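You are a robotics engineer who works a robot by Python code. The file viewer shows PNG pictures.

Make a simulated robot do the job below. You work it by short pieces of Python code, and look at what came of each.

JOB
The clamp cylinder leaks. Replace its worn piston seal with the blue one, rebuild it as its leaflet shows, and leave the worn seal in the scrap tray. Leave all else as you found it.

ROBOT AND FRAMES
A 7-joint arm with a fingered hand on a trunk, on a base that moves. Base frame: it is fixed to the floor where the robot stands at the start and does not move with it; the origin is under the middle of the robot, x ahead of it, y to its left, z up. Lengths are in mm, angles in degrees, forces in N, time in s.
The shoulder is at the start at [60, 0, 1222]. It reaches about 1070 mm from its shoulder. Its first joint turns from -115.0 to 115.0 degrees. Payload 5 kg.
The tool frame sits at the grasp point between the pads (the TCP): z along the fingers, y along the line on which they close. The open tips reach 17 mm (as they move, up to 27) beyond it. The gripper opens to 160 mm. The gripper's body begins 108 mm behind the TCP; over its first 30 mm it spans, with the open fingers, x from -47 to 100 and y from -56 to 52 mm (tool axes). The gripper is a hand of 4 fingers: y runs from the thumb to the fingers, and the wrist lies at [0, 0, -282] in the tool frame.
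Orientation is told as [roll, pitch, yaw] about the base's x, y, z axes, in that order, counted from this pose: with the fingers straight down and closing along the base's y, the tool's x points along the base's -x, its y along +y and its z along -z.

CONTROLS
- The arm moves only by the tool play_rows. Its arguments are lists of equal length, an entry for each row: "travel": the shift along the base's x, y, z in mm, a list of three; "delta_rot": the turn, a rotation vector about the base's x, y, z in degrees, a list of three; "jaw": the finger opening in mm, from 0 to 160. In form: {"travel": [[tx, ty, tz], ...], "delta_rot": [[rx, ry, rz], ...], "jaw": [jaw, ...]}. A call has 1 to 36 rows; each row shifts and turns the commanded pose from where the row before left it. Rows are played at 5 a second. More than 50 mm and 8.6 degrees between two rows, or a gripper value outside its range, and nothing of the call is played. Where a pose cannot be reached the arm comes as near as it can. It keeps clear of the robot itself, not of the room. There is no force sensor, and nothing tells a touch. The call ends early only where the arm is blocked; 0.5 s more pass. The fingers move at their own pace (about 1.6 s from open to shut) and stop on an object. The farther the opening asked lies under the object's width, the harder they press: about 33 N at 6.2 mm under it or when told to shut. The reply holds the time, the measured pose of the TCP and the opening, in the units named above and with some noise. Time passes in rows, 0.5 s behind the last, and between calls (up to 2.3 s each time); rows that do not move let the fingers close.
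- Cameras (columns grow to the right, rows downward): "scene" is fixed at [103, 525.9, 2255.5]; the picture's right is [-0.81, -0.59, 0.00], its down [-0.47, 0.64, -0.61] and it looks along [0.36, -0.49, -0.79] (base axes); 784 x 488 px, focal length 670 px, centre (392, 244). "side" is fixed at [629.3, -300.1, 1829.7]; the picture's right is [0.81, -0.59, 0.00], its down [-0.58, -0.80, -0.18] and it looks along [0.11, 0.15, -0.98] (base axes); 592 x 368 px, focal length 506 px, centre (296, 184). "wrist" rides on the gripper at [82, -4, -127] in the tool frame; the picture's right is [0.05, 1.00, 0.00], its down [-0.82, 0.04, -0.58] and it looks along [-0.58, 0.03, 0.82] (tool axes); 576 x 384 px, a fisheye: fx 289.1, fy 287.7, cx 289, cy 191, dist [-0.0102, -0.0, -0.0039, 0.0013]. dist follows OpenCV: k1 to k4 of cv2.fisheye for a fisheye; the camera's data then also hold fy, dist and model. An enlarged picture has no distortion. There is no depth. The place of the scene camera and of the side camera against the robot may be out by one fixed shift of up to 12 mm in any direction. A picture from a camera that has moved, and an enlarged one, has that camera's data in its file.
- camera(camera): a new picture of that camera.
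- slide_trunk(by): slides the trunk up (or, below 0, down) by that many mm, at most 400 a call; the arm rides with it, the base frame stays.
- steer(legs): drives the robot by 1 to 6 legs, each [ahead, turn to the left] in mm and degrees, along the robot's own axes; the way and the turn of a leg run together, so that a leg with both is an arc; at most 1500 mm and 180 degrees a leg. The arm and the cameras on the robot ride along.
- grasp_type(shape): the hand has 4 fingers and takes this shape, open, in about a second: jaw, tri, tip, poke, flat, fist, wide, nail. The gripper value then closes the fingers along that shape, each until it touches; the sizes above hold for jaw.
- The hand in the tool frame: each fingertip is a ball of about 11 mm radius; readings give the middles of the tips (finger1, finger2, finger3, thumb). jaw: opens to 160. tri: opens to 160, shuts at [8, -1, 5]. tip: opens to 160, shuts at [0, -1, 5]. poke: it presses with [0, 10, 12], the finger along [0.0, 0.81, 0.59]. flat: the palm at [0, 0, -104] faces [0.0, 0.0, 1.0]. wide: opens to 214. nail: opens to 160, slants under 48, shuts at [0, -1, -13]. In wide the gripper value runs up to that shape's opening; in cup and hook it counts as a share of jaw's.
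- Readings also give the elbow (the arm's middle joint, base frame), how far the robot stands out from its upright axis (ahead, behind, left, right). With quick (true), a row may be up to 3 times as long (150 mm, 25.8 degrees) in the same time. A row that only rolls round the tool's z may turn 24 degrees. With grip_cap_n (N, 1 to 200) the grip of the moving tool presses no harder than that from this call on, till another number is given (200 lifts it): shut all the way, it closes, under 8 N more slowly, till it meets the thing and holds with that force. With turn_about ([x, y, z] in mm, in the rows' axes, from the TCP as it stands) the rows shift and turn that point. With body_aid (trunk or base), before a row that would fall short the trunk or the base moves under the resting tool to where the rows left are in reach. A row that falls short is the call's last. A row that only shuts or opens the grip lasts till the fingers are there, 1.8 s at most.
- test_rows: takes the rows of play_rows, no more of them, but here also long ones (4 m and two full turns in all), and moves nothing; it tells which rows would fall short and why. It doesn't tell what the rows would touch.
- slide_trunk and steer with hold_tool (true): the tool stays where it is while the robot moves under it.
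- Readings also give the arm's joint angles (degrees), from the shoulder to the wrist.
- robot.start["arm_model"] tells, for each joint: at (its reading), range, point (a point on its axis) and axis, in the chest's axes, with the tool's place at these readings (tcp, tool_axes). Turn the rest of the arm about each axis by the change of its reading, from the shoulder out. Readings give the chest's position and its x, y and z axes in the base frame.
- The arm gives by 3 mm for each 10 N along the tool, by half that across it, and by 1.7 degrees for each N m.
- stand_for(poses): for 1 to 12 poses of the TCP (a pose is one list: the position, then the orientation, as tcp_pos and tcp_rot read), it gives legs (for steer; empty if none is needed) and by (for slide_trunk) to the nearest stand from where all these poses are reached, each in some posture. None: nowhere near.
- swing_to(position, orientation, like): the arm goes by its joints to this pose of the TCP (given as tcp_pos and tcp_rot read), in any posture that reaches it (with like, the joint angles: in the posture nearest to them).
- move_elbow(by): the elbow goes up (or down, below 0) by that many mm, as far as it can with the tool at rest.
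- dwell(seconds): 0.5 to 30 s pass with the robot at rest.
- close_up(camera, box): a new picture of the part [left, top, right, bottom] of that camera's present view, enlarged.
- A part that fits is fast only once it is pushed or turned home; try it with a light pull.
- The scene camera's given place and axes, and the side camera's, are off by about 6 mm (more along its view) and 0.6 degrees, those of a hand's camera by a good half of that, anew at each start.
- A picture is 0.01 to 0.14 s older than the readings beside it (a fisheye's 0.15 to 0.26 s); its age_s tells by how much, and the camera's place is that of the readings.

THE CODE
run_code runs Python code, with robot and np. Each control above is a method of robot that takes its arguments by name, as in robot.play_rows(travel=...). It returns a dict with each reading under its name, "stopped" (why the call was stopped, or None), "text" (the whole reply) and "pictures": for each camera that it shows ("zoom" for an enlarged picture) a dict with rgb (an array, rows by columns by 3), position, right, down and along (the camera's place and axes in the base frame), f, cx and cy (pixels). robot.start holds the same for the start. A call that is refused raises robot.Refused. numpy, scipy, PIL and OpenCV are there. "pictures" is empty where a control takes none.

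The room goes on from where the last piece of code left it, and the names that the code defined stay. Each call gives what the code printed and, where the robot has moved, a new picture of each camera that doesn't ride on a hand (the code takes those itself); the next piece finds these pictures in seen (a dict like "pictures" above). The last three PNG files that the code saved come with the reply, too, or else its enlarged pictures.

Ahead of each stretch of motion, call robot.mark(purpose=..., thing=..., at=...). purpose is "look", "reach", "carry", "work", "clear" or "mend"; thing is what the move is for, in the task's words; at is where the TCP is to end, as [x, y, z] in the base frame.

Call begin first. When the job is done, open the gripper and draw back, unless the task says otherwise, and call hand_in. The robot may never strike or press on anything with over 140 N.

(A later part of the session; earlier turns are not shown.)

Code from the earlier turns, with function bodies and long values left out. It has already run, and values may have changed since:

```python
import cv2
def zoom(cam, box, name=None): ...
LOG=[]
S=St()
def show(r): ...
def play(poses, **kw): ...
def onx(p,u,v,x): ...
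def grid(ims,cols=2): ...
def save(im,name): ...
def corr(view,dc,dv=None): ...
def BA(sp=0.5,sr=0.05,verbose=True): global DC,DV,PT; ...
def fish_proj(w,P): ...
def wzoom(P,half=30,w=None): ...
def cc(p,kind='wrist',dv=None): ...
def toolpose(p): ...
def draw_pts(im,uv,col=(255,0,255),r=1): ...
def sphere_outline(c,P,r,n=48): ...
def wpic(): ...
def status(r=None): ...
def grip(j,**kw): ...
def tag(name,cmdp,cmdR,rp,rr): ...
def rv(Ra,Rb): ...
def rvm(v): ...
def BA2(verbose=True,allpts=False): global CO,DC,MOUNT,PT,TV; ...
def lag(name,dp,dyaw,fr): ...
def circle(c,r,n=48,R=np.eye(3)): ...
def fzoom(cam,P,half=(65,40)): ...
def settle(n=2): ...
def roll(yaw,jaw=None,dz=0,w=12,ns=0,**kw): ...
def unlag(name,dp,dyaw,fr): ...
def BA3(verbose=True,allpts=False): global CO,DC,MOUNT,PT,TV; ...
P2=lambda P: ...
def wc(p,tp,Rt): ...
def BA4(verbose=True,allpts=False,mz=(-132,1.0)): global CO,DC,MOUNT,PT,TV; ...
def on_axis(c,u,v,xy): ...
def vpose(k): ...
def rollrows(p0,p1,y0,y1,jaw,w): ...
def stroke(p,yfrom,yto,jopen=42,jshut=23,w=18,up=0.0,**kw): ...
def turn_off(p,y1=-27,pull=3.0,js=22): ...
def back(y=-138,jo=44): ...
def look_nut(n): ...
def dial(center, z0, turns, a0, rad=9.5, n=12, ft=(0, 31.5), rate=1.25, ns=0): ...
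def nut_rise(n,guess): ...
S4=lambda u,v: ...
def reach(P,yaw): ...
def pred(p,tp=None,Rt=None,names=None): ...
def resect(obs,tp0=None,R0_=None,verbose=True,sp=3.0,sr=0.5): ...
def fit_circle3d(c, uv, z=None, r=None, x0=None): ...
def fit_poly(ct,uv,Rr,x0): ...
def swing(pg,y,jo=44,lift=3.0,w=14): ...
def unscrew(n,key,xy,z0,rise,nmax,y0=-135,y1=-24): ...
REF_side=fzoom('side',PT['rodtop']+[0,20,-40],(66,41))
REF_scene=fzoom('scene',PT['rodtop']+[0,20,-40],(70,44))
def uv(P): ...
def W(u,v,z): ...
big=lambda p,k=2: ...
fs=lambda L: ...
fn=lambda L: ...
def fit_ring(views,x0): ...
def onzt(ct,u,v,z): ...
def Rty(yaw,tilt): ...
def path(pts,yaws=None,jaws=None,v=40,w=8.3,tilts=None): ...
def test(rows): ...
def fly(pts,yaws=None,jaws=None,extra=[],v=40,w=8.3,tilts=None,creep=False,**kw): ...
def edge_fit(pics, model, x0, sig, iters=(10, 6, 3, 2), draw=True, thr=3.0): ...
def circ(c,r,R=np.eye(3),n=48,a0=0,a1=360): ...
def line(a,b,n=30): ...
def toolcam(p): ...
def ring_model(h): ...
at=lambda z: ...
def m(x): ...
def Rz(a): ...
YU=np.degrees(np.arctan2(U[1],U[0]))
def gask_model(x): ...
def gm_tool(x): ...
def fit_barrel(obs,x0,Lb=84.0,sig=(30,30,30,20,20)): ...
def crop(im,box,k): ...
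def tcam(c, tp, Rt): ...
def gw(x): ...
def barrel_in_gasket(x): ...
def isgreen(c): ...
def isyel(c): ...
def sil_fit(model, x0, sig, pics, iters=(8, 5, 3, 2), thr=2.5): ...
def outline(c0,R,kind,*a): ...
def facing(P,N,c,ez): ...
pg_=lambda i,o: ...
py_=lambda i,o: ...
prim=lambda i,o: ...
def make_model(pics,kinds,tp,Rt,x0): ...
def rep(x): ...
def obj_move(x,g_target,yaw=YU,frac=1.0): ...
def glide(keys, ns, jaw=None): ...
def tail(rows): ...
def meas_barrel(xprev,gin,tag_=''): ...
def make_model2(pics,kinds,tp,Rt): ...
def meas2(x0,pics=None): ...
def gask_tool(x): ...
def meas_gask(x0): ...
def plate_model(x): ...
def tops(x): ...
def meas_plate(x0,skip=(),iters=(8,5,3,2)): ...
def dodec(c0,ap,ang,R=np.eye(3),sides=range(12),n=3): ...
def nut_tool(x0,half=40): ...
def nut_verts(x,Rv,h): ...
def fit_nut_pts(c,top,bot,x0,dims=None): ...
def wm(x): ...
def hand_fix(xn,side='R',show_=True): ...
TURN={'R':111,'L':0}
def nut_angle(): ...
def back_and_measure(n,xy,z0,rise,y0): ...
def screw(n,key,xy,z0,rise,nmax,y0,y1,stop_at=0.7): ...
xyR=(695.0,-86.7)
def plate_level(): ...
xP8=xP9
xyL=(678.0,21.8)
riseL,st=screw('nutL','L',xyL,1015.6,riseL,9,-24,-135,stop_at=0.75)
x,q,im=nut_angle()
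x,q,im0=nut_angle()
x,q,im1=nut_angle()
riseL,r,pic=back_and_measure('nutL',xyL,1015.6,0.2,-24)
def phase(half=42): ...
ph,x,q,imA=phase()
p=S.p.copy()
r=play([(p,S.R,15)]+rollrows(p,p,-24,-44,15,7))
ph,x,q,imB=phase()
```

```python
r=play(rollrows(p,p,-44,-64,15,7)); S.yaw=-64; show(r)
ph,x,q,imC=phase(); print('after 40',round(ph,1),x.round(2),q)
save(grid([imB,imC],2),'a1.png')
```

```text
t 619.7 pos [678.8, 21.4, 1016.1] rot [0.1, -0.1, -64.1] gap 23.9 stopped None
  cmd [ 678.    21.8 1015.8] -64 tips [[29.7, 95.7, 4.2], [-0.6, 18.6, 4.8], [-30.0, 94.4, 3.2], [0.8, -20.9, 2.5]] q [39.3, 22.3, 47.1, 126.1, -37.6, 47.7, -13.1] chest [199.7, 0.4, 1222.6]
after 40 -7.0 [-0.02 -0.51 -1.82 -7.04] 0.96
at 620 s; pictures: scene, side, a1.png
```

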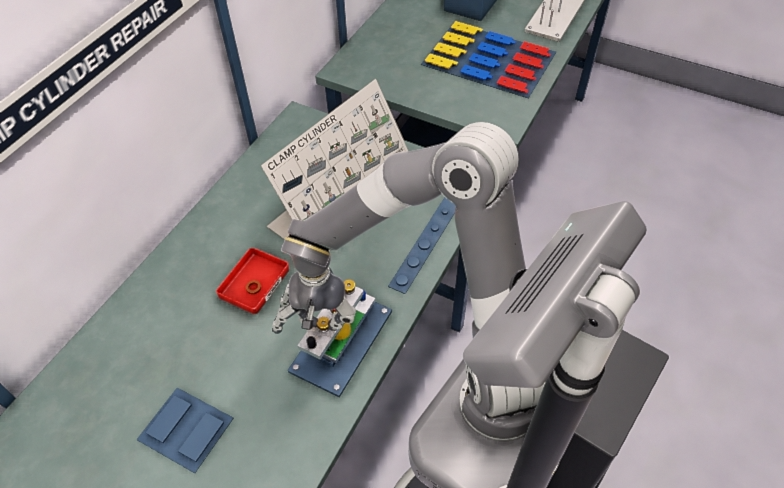

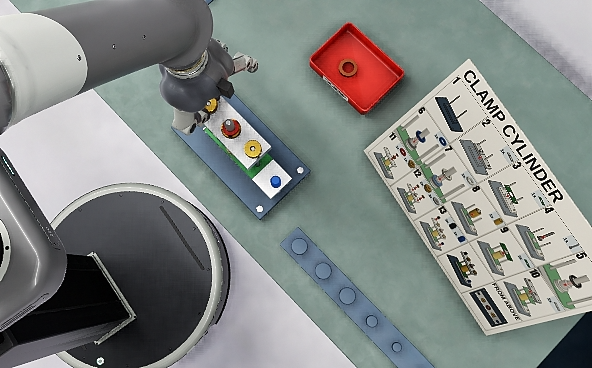

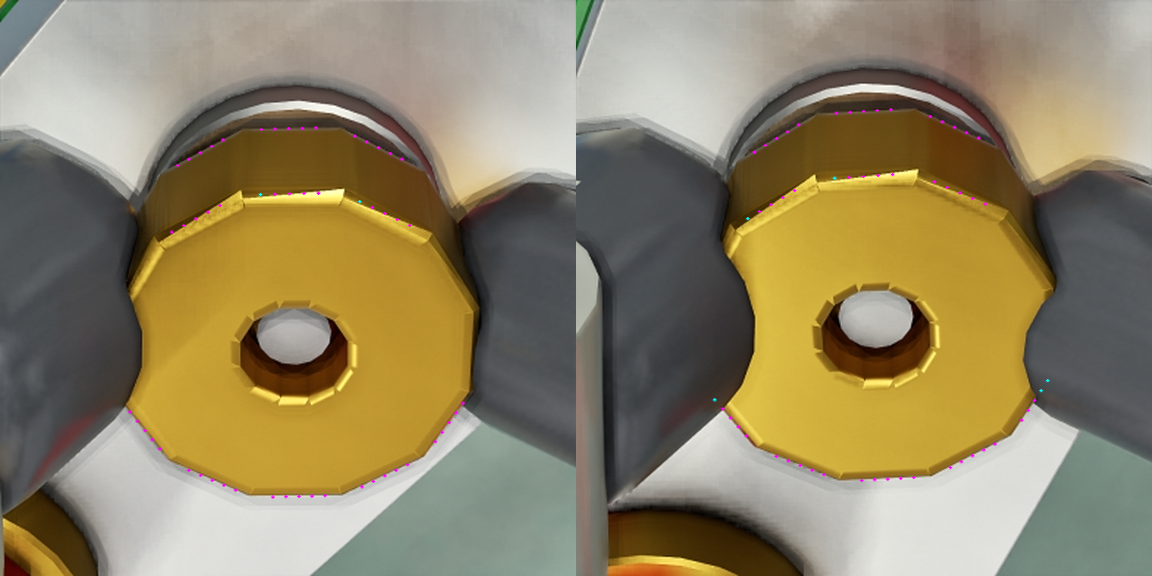

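```python
prev=ph; ims=[]
for y in (-86,-108,-130):
    r=play(rollrows(p,p,S.yaw,y,15,8)); S.yaw=y
    ph,x,q,im=phase(); ims.append(im); lag=(prev-ph+5)%30-5; prev=ph
    print(y,'yaw',r['tcp_rot'][2],'gap',r['finger_gap'],'pos',r['tcp_pos'],'phase',round(ph,1),'lag',round(lag,1),x.round(2),q,r['stopped'])
    if lag>9 or r['stopped']: break
save(grid(ims,3),'a1.png')
```

```text
-86 yaw -86.0 gap 23.9 pos [678.7, 21.0, 1015.9] phase -7.3 lag 0.2 [-0.14 -0.36 -1.63 -7.26] 0.92 None
-108 yaw -107.8 gap 23.9 pos [678.7, 21.1, 1015.9] phase -8.3 lag 1.0 [-0.28 -0.39 -1.54 -8.27] 1.0 None
-130 yaw -129.8 gap 23.8 pos [678.6, 21.0, 1015.9] phase -7.8 lag -0.5 [ 0.99 -0.52 -3.09 22.19] 0.89 None
at 623 s; pictures: scene, side, a1.png
```

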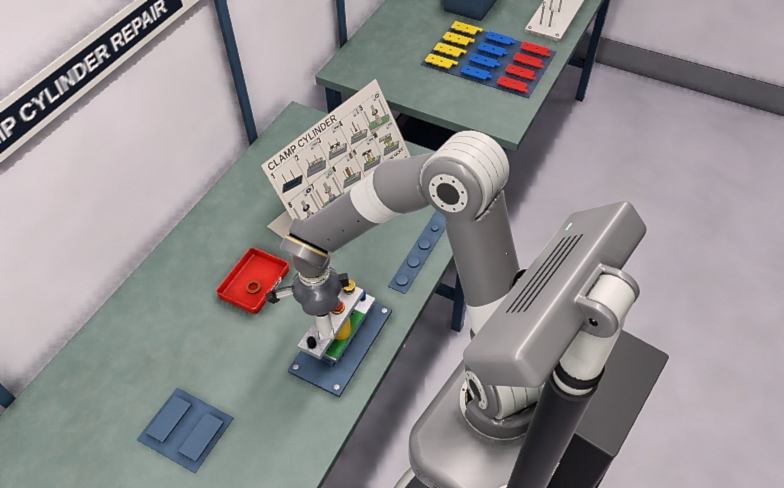

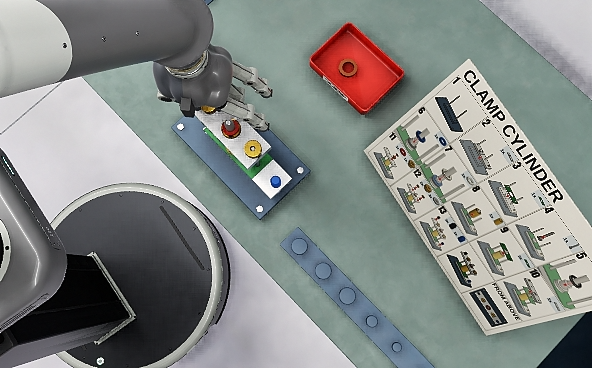

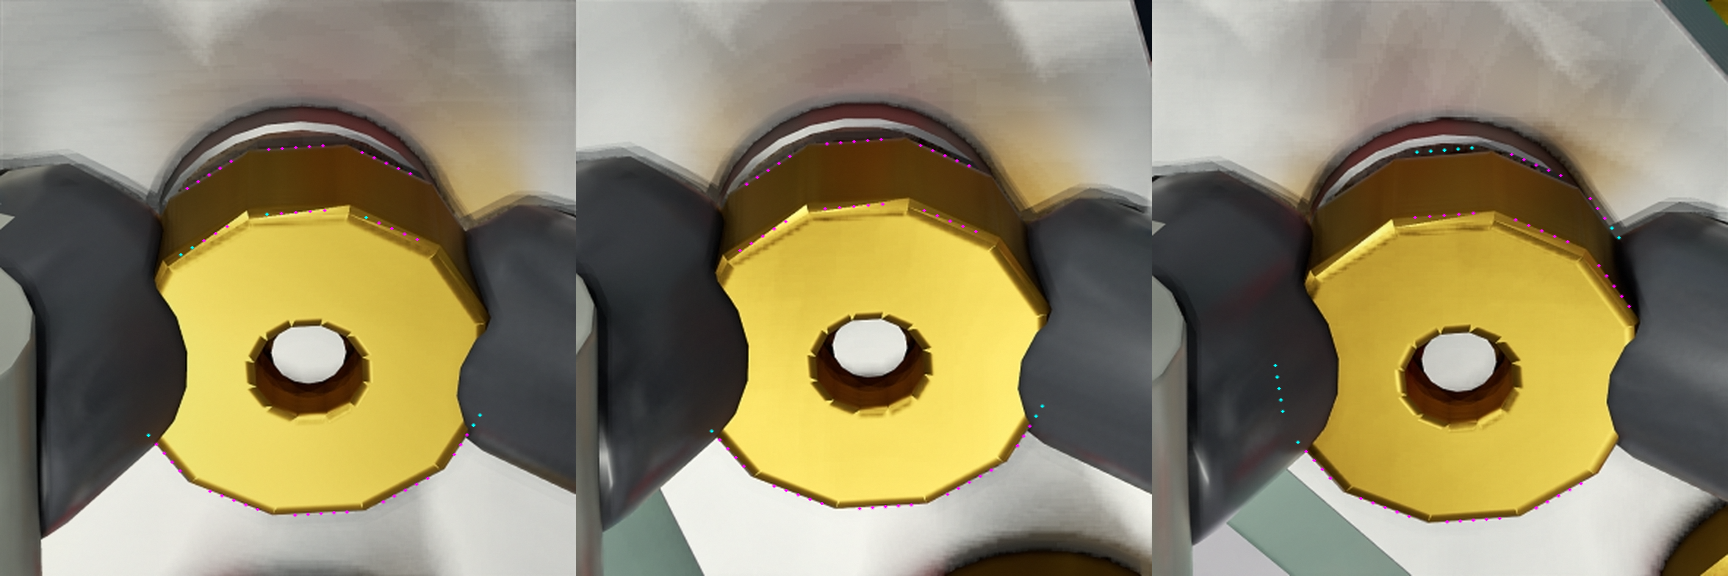

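```python
TURN['L']+=106
riseL,r,pic=back_and_measure('nutL',xyL,1015.6,0.1,-24); print(TURN,riseL,[round(nut_rise('nutL',0)[0][2],2) for _ in range(3)])
ph,x,q,im=phase(); print(round(ph,1),x.round(2),q)
pa=fzoom('scene',W(30,0,985),(45,28)); save(grid([im,pa],2),'a1.png')
xP10=meas_plate(np.r_[W(0.7,0,998.5),0,0.1,YU,xP8[6:]],skip=tuple(range(10))+(10,15,16,20,21))
save(grid([im,pa],2),'a2.png')
print([ (L['time_s'],L['tcp_rot'][2],L['finger_gap']) for L in LOG if L['time_s']<175 and L['tcp_pos'][2]<1030 and L['tcp_pos'][2]>1000][:24])
```

```text
{'R': 1332, 'L': 1549} -0.2210645814267309 [np.float64(-0.22), np.float64(-0.23), np.float64(-0.22)]
5.2 [ -0.42  -0.13   0.12 -24.81] 0.96
plate [  0.77  -0.24 998.44] tilt [-0.34  0.21] yaw -0.01 wL [  55.21   -0.06 1001.35] wR [ -54.43   -0.36 1001.93] wiper [   0.47   -0.71 1011.74] hand [0. 0. 0. 0. 0. 0.] 1.0
[(8.1, -139.9, 43.8), (10.0, -140.0, 31.0), (11.9, -79.8, 30.2), (13.5, -25.7, 30.1), (26.7, -137.9, 29.9), (29.4, -27.1, 28.3), (30.0, -27.3, 28.3), (33.4, -138.2, 44.2), (35.4, -137.9, 29.7), (38.4, -27.2, 29.8), (41.8, -138.0, 43.4), (43.1, -137.7, 25.3), (46.1, -26.7, 25.1), (50.2, -138.0, 44.2), (52.2, -138.1, 28.2), (55.5, -27.2, 27.0), (59.1, -138.2, 43.4), (60.6, -138.1, 27.4), (63.9, -27.1, 25.0), (68.1, -138.1, 44.2), (70.4, -138.1, 27.0), (73.5, -27.2, 25.8), (77.5, -138.0, 44.3), (79.5, -137.9, 24.3)]
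at 626 s; pictures: scene, side, a1.png, a2.png
```

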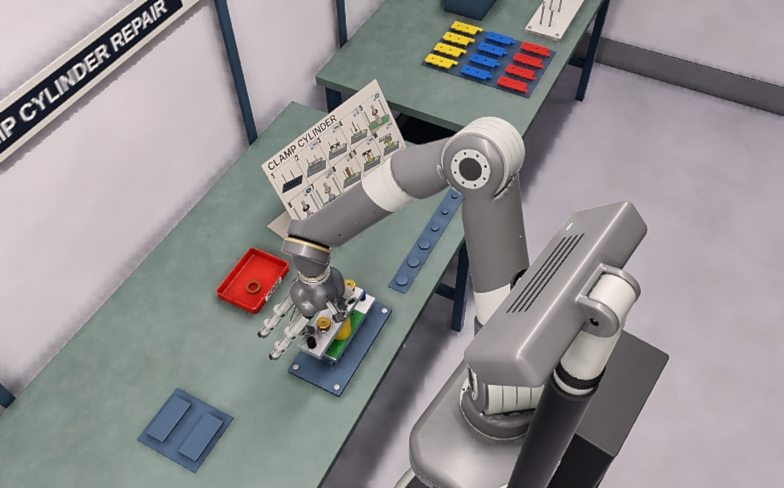

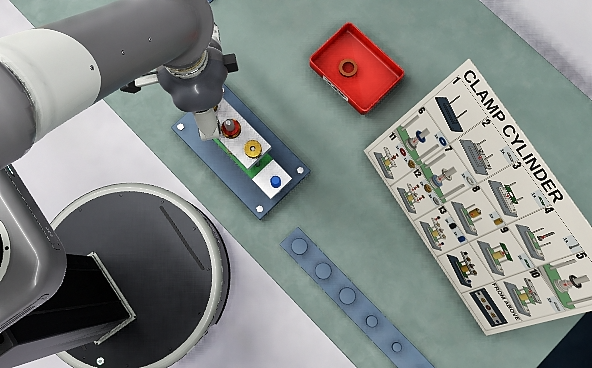

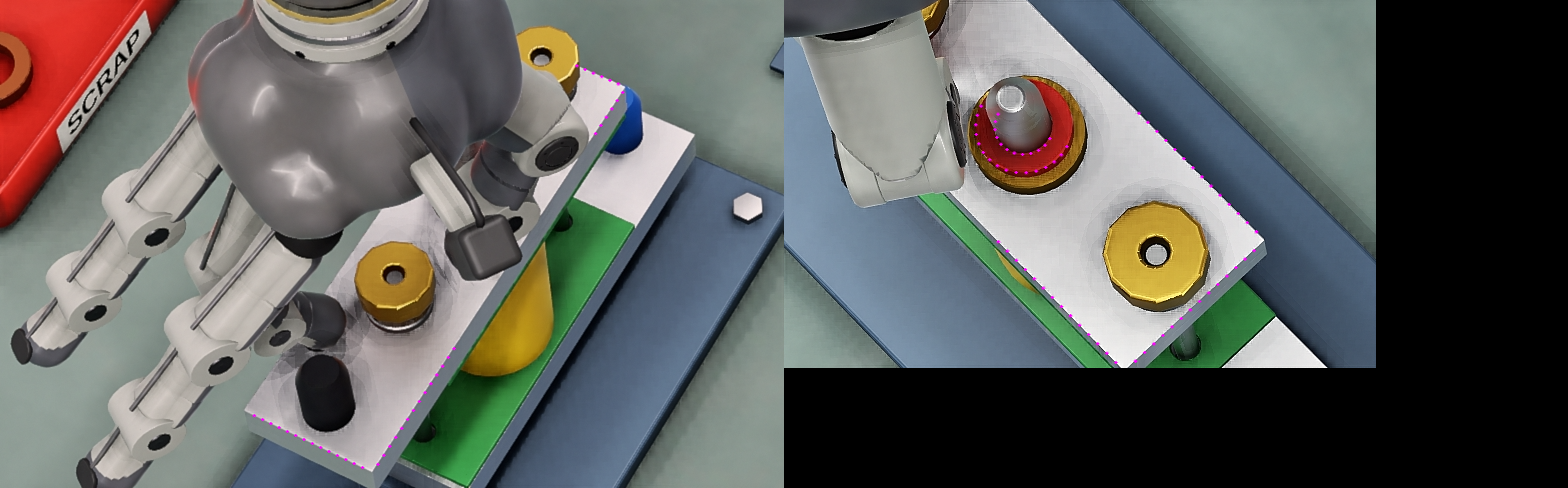

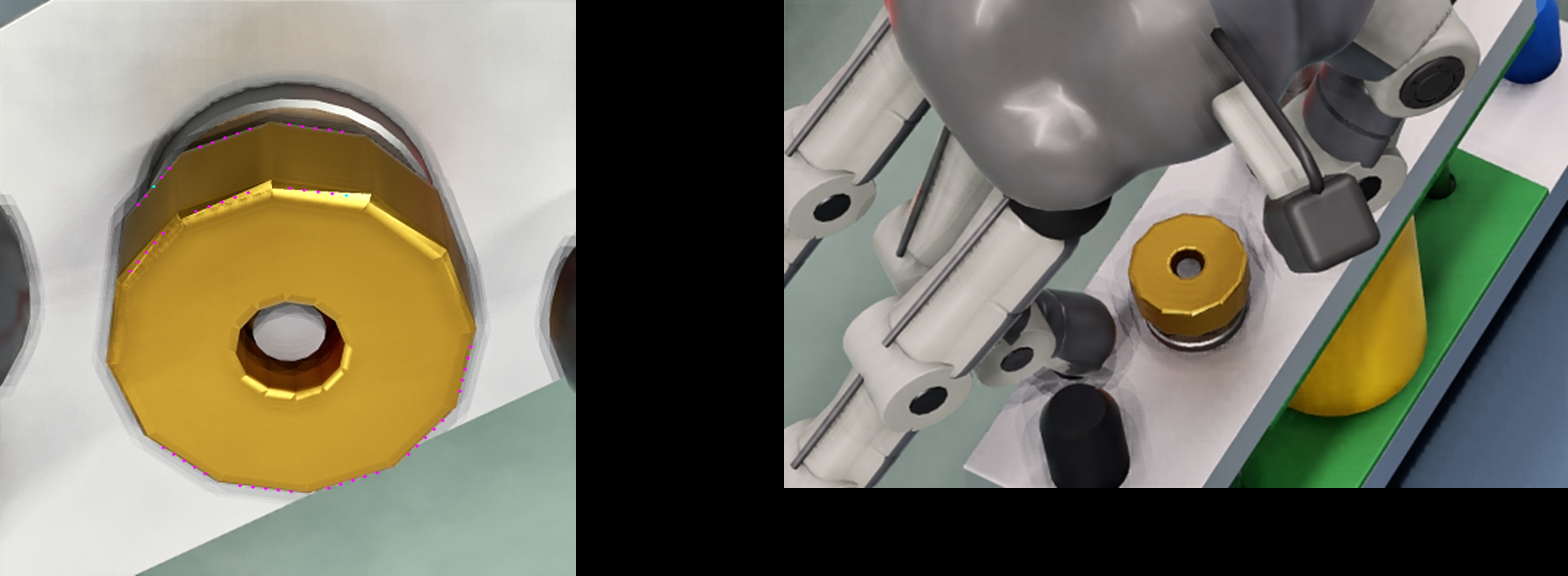

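```python
pR=np.array([xyR[0],xyR[1],1016.5])
robot.mark(purpose='reach',thing='right nut',at=pR.tolist())
r=fly([S.p+[0,0,58],pR+[0,0,58],pR],yaws=[-24,-27,-27],jaws=[44]*3,v=[18,28,16],creep=True)
d,pic=nut_rise('nutR',0.3); ph,x,q,im=phase(); print(d,round(ph,1),x.round(2),q)
if np.hypot(x[0],x[1])<2.5:
    robot.mark(purpose='work',thing='right nut',at=pR.tolist())
    r=play([(pR,S.R,15)]+rollrows(pR,pR,-27,-138,15,10)); S.yaw=-138; TURN['R']+=111; show(r)
    ph,x,q,im1=phase(); print(round(ph,1),x.round(2),q)
    rise,r,pic=back_and_measure('nutR',xyR,1016.3,0.0,-27); print(TURN,rise)
    ph,x,q,im2=phase(); print(round(ph,1),x.round(2),q)
    save(grid([im,im1,im2],3),'a1.png')
```

```text
t 630.2 pos [696.6, -88.2, 1016.6] rot [-0.1, 0.2, -26.8] gap 43.9 stopped None
  cmd [ 695.   -86.7 1016.5] -27 tips [[30.0, 124.4, -15.3], [0.5, 31.3, 5.6], [-30.6, 124.5, -16.0], [-0.5, -33.9, 4.3]] q [56.1, 28.2, 51.9, 121.2, -45.5, 52.8, -61.1] chest [199.3, 0.2, 1222.8]
[0.34617021 0.33261258 0.30422068] -9.5 [ 0.7   0.07 -1.01 -9.47] 1.0
t 634.2 pos [693.3, -88.7, 1016.0] rot [0.1, 0.2, -138.2] gap 21.7 stopped None
  cmd [ 695.   -86.7 1016.5] -138 tips [[30.2, 94.9, 3.8], [0.0, 17.5, 5.1], [-30.1, 95.2, 5.6], [0.3, -20.3, 3.5]] q [38.6, 21.3, 30.4, 121.8, -28.7, 47.4, 38.6] chest [199.4, -0.0, 1223.1]
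-0.5 [ 0.44 -0.09 -1.37 -0.47] 0.96
{'R': 1443, 'L': 1549} -0.07643578659224204
-10.8 [ -0.46   0.01   1.17 -10.77] 0.98
at 638 s; pictures: scene, side, a1.png
```

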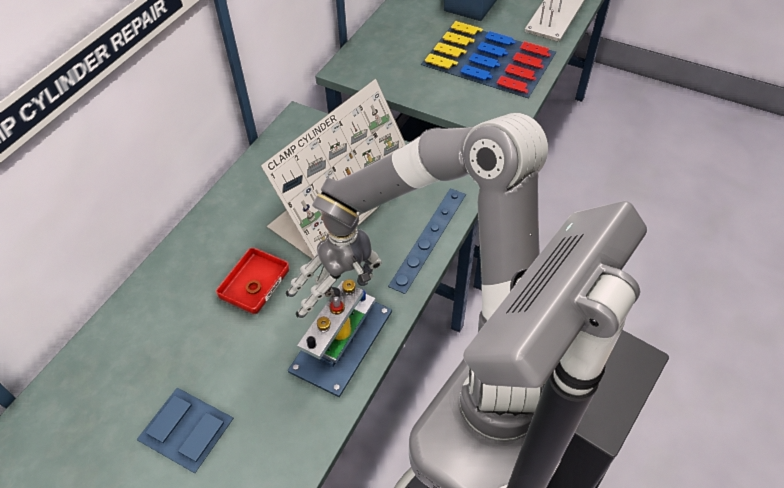

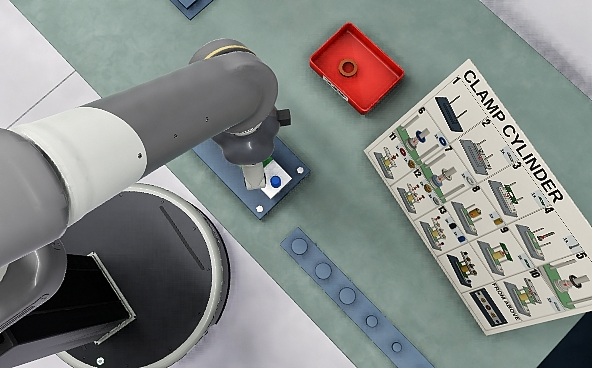

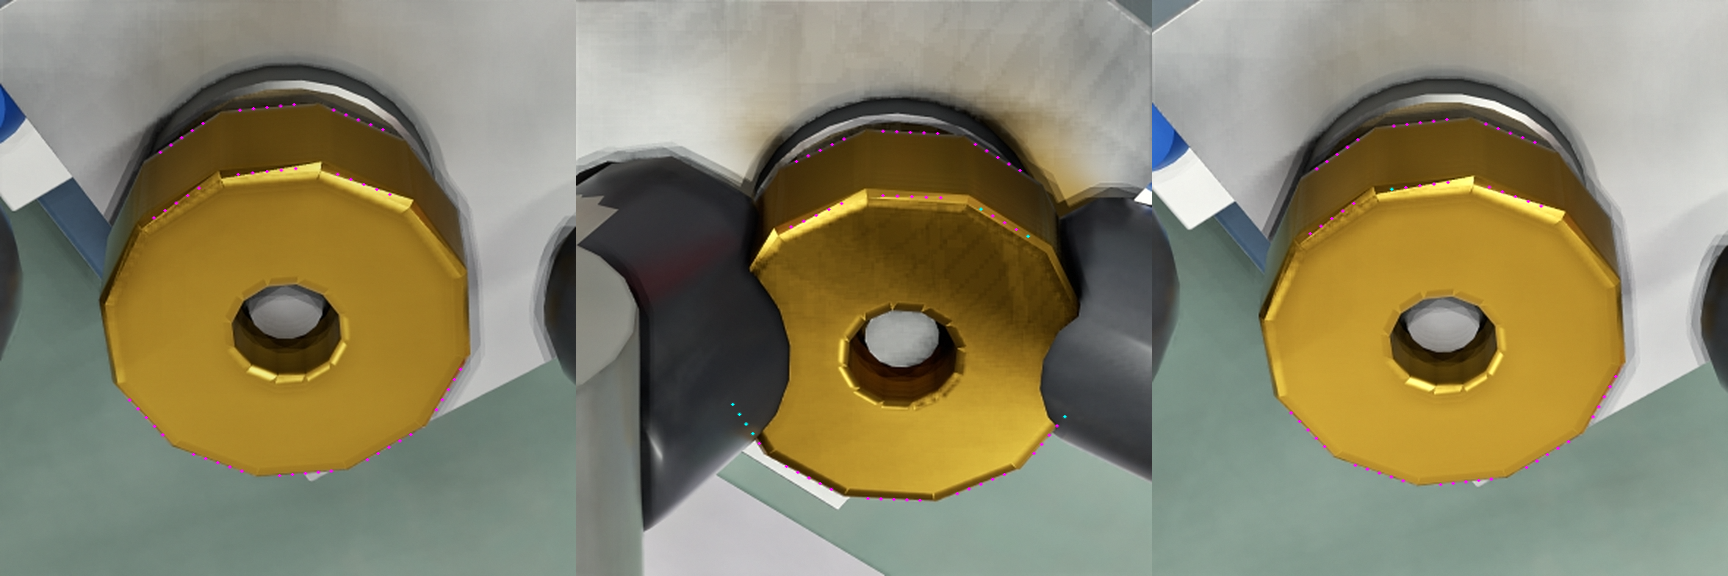

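```python
p=S.p.copy()
r=play([(p,S.R,15)]+rollrows(p,p,-27,-127,15,9)); S.yaw=-127; TURN['R']+=100; show(r)
ph,x,q,im1=phase(); print(round(ph,1),x.round(2),q); save(im1,'a1.png')
```

```text
t 641.5 pos [697.4, -81.8, 1016.8] rot [0.1, 0.3, -126.3] gap 24.3 stopped None
  cmd [ 695.   -86.7 1016.3] -127 tips [[29.7, 97.2, 3.4], [0.6, 21.0, 5.2], [-30.6, 95.0, 4.0], [0.3, -22.7, 3.1]] q [39.4, 21.7, 31.9, 121.4, -29.3, 47.7, 27.6] chest [201.0, 1.5, 1222.3]
9.1 [-0.44  0.19  0.21  9.13] 0.88
at 641 s; pictures: scene, side, a1.png
```

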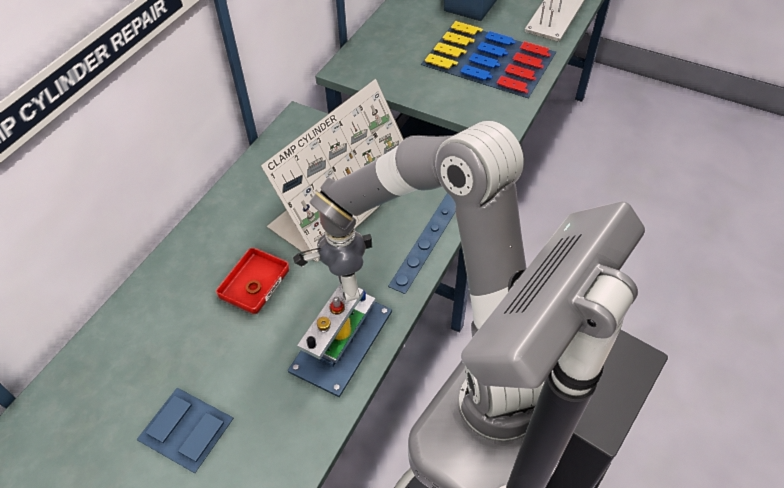

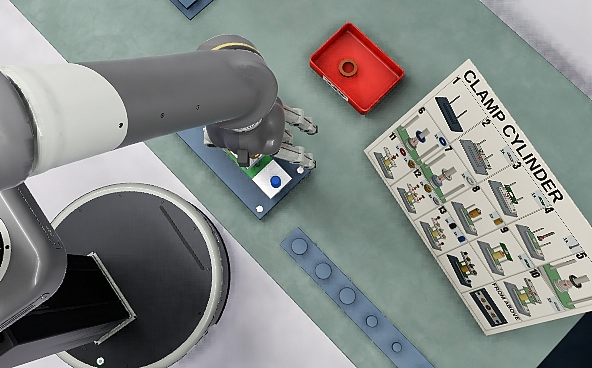

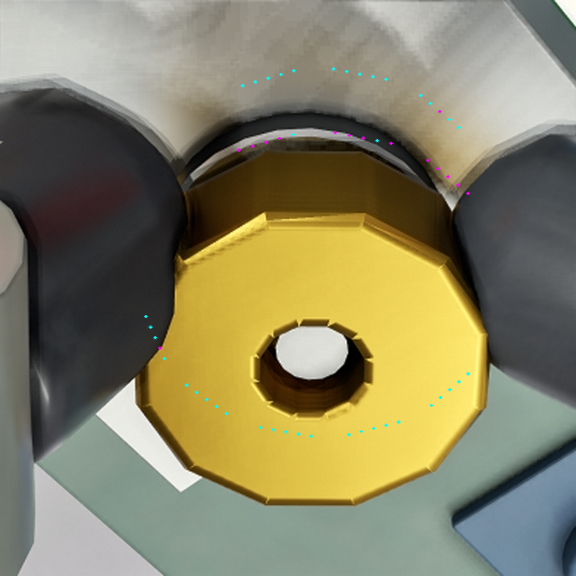

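```python
END=np.array([600.,-250.,1130.])
robot.mark(purpose='clear',thing='right nut',at=END.tolist())
r=play([(S.p,S.R,46)])
r=fly([S.p+[0,0,65],END],yaws=[-127,-100],jaws=[50,120],v=[20,35])
ps=fzoom('scene',W(5,0,960),(62,42)); pd=fzoom('side',W(0,0,980),(70,44))
save(grid([ps,pd],2),'a3.png')
for n in ('nutR','nutL'): print(n,nut_rise(n,-0.2)[0])
xP11=meas_plate(np.r_[W(0.7,0,998.3),0,0.1,YU,xP8[6:]],skip=tuple(range(10))+(15,16,20,21))
```

```text
t 645.7 pos [600.5, -249.8, 1130.3] rot [0.0, -0.1, -100.0] gap 113.5 stopped None
  cmd [ 600. -250. 1130.] -100 tips [[29.7, 124.1, -14.7], [-0.3, 69.9, 6.6], [-30.5, 122.5, -13.1], [0.6, -71.9, 4.7]] q [62.2, 6.0, 26.9, 119.4, -21.0, 64.7, -40.7] chest [200.0, 0.2, 1222.1]
nutR [ 0.36563036  0.35133264 -0.18240624]
nutL [ 0.21779095  0.246614   -0.01952959]
plate [  0.73  -0.25 998.26] tilt [-0.08  0.28] yaw -0.23 wL [  55.15    0.14 1001.43] wR [ -54.49   -0.58 1001.5 ] wiper [   0.41   -0.7  1011.57] hand [0. 0. 0. 0. 0. 0.] 0.99
at 646 s; pictures: scene, side, a3.png, a1.png, a2.png
```

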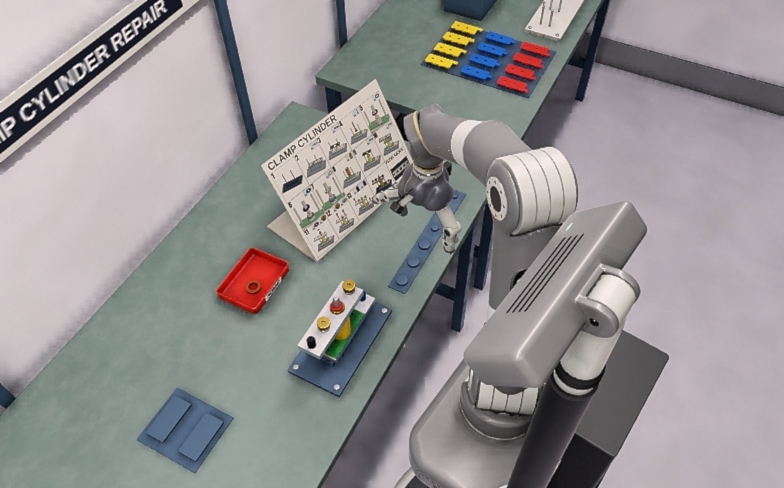

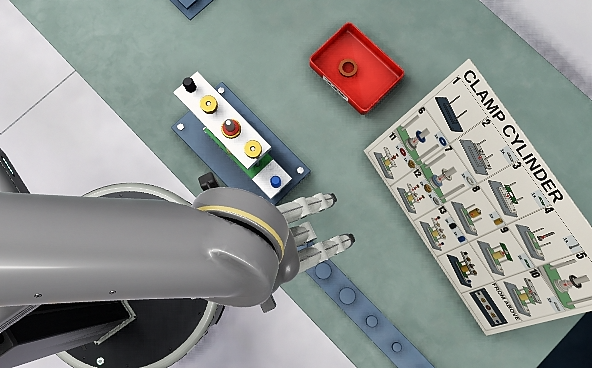

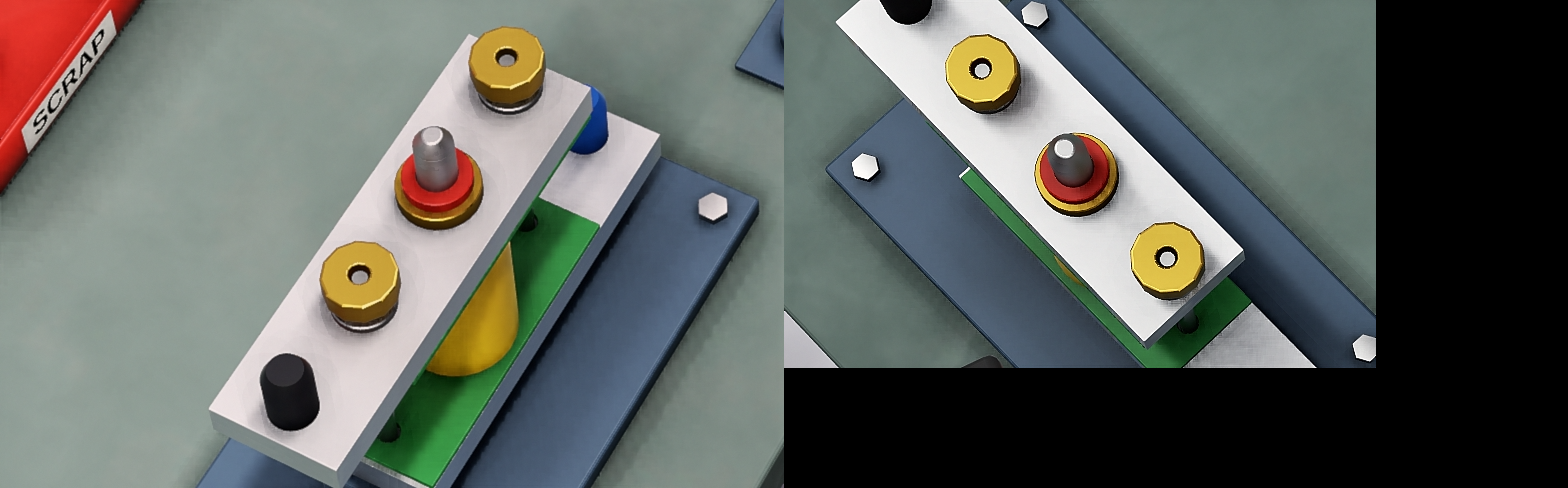

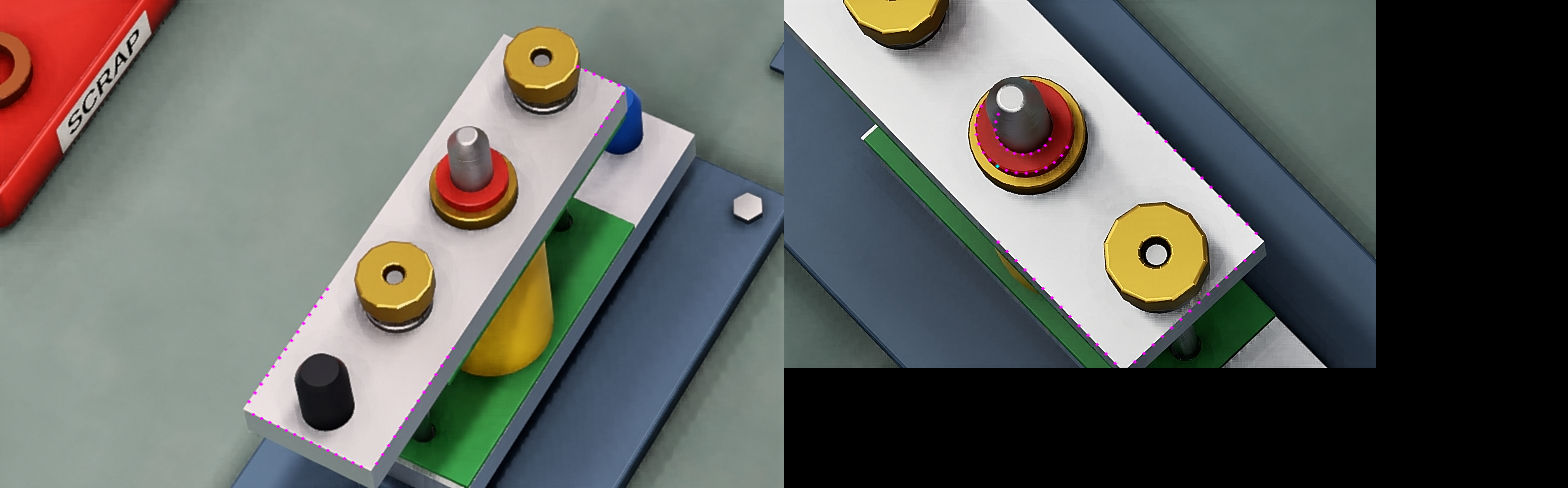

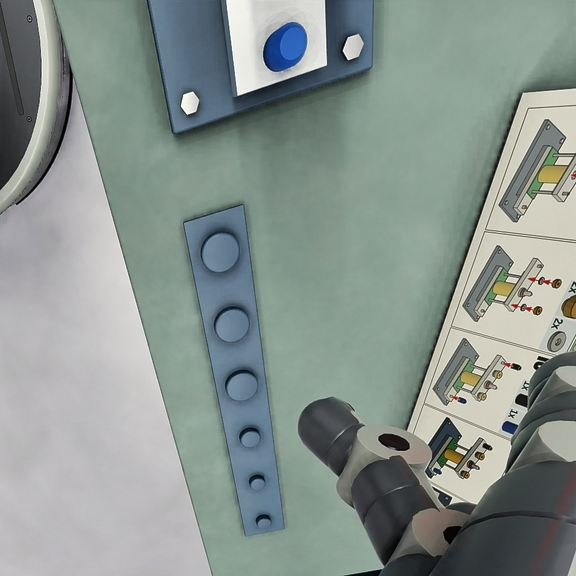

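```python
out=[]
for nme in ('nutL','nutR'):
    pa=fzoom('side',PT[nme],(25,16)); pb_=fzoom('scene',PT[nme],(25,16)); res=[]
    for a0 in (-10,0,10):
        def nm2(x): return [dodec(x[:3],x[4],x[3])+([0],),circ(x[:3],x[5],n=20),dodec(x[:3],x[4],x[3],sides=(7,8,9,10,11,0))+([1],)]
        x,ims,q=edge_fit([(pa,cc(pa,'side')),(pb_,cc(pb_,'scene'))],nm2,np.r_[PT[nme],a0,13.9,4.5],[2,2,3,15,1,.5],iters=(8,5,3,2)); res.append((q,x,ims))
    res.sort(key=lambda t:-t[0]); print(nme,(res[0][1][:3]-PT[nme]).round(2),res[0][1][3:].round(2),res[0][0]); out+=[pa,pb_]
save(grid(out,2),'a1.png')
st=robot.start['pictures']; print(st.keys(), REF_scene['f'],REF_side['f'])
now=[robot.camera(camera=k)['pictures'][k]['rgb'] for k in ('scene','side')]
save(grid([st['scene']['rgb'],now[0],st['side']['rgb'],now[1]],2),'a2.png')
save(grid([REF_scene,REF_side],2),'a3.png')
```

```text
nutL [ 0.06  0.16 -0.04] [ 1.2  14.31  4.33] 0.97
nutR [ 0.23  0.28 -0.29] [ 1.1  14.29  4.36] 0.97
dict_keys(['scene', 'wrist', 'side']) 3717.6 2267.3
at 646 s; pictures: a1.png, a2.png, a3.png
```

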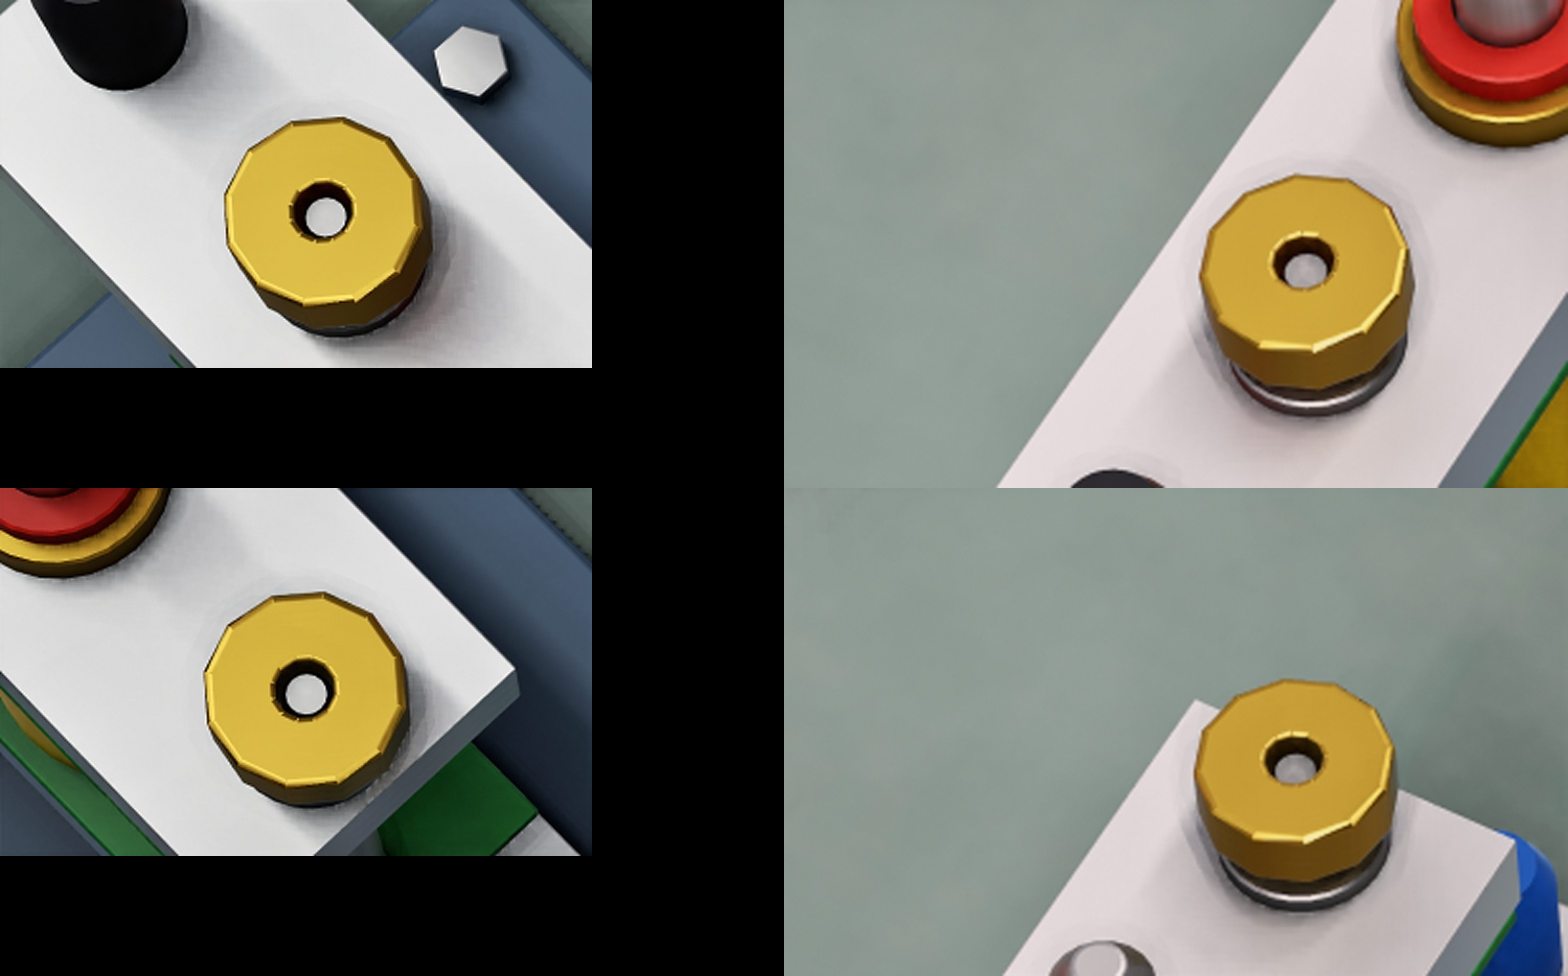

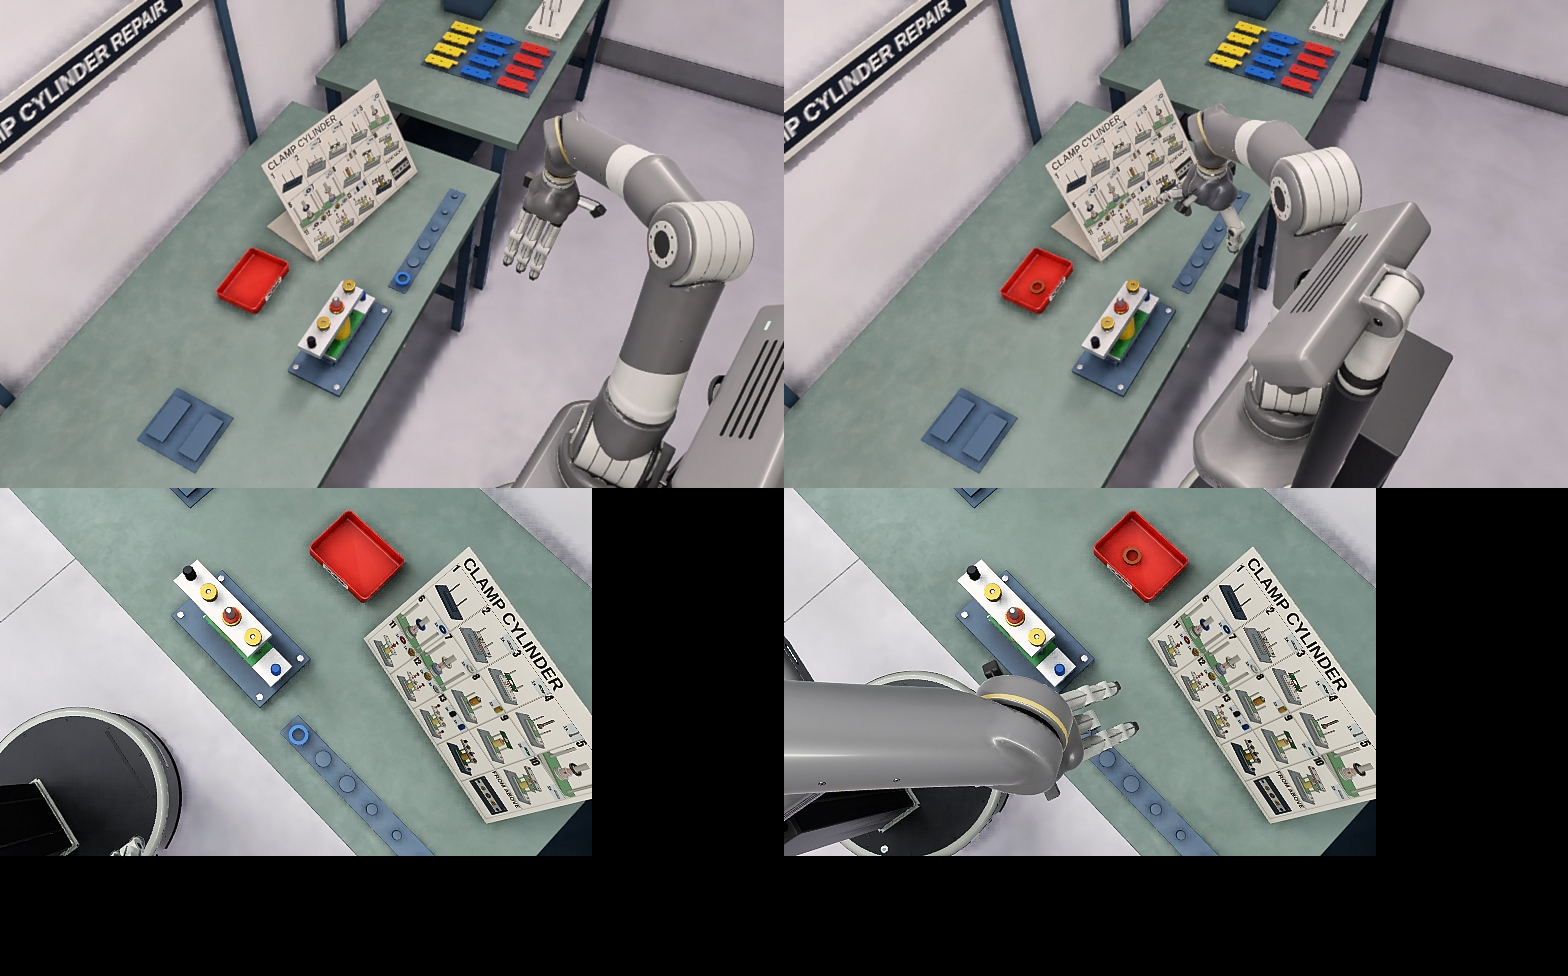

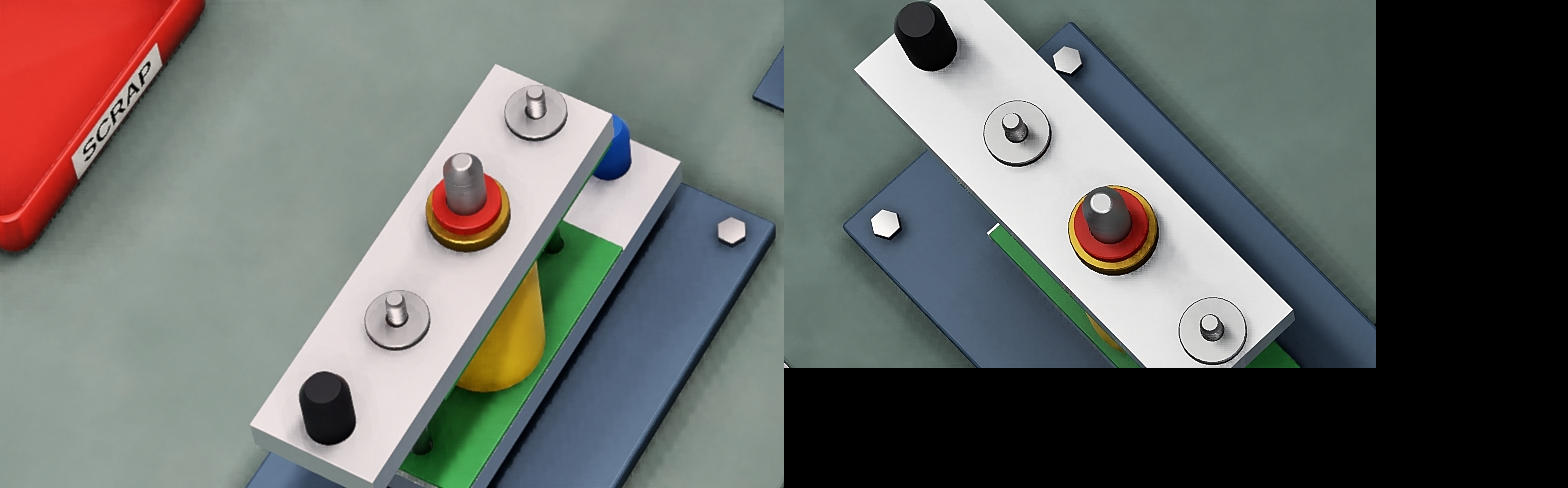

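```python
k=REF_scene['f']/670; l=392-REF_scene['cx']/k; t=244-REF_scene['cy']/k
pn=zoom('scene',[round(l),round(t),round(l+784/k),round(t+488/k)]); print(pn['f'],pn['cx'],pn['cy'],REF_scene['cx'],REF_scene['cy'])
s=REF_scene['f']/pn['f']; M=np.array([[s,0,REF_scene['cx']-s*pn['cx']],[0,s,REF_scene['cy']-s*pn['cy']]])
a=cv2.warpAffine(pn['rgb'],M,(784,488)); b=REF_scene['rgb']
ga,gb=[cv2.cvtColor(i,cv2.COLOR_RGB2GRAY).astype(np.float32) for i in (a,b)]
for nme,(u0,v0,u1,v1) in dict(wiper_bush=(420,175,515,255),rodtip=(440,148,485,185),black=(292,365,362,450),blue=(612,125,636,185),barrel=(470,340,550,398),bolt=(712,212,752,250)).items():
    res=cv2.matchTemplate(cv2.resize(ga[v0-6:v1+6,u0-6:u1+6],None,fx=4,fy=4,interpolation=cv2.INTER_CUBIC),cv2.resize(gb[v0:v1,u0:u1],None,fx=4,fy=4,interpolation=cv2.INTER_CUBIC),cv2.TM_CCOEFF_NORMED)
    _,mx,_,loc=cv2.minMaxLoc(res); print(nme,'shift mm',((np.array(loc)/4-6)*1500/REF_scene['f']).round(2),round(mx,2))
save(grid([b,a],2),'a1.png'); save(fzoom('side',np.array([963.,-19.,860.]),(70,44))['rgb'],'a2.png')
```

```text
3701.3 773.0 -137.0 774.6 -138.6
wiper_bush shift mm [0.81 0.3 ] 0.99
rodtip shift mm [0.71 0.4 ] 0.99
black shift mm [ 0.1 -0.2] 1.0
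blue shift mm [0.2 0.2] 0.98
barrel shift mm [0.3 0.4] 0.97
bolt shift mm [-0.1  0. ] 0.99
at 646 s; pictures: a1.png, a2.png
```

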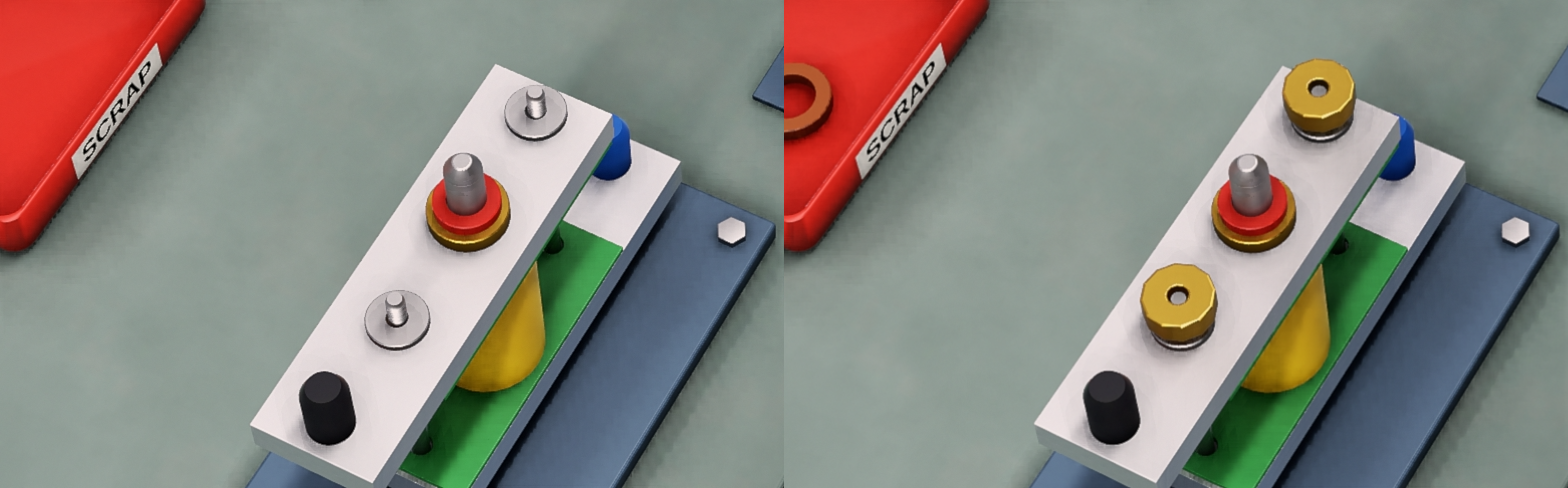

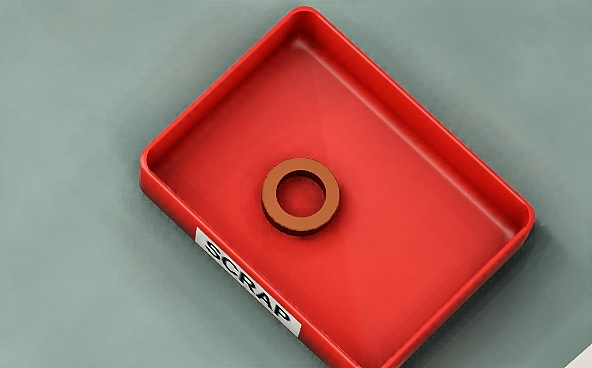

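Request:
hand_in()

```text
Handed in.
```

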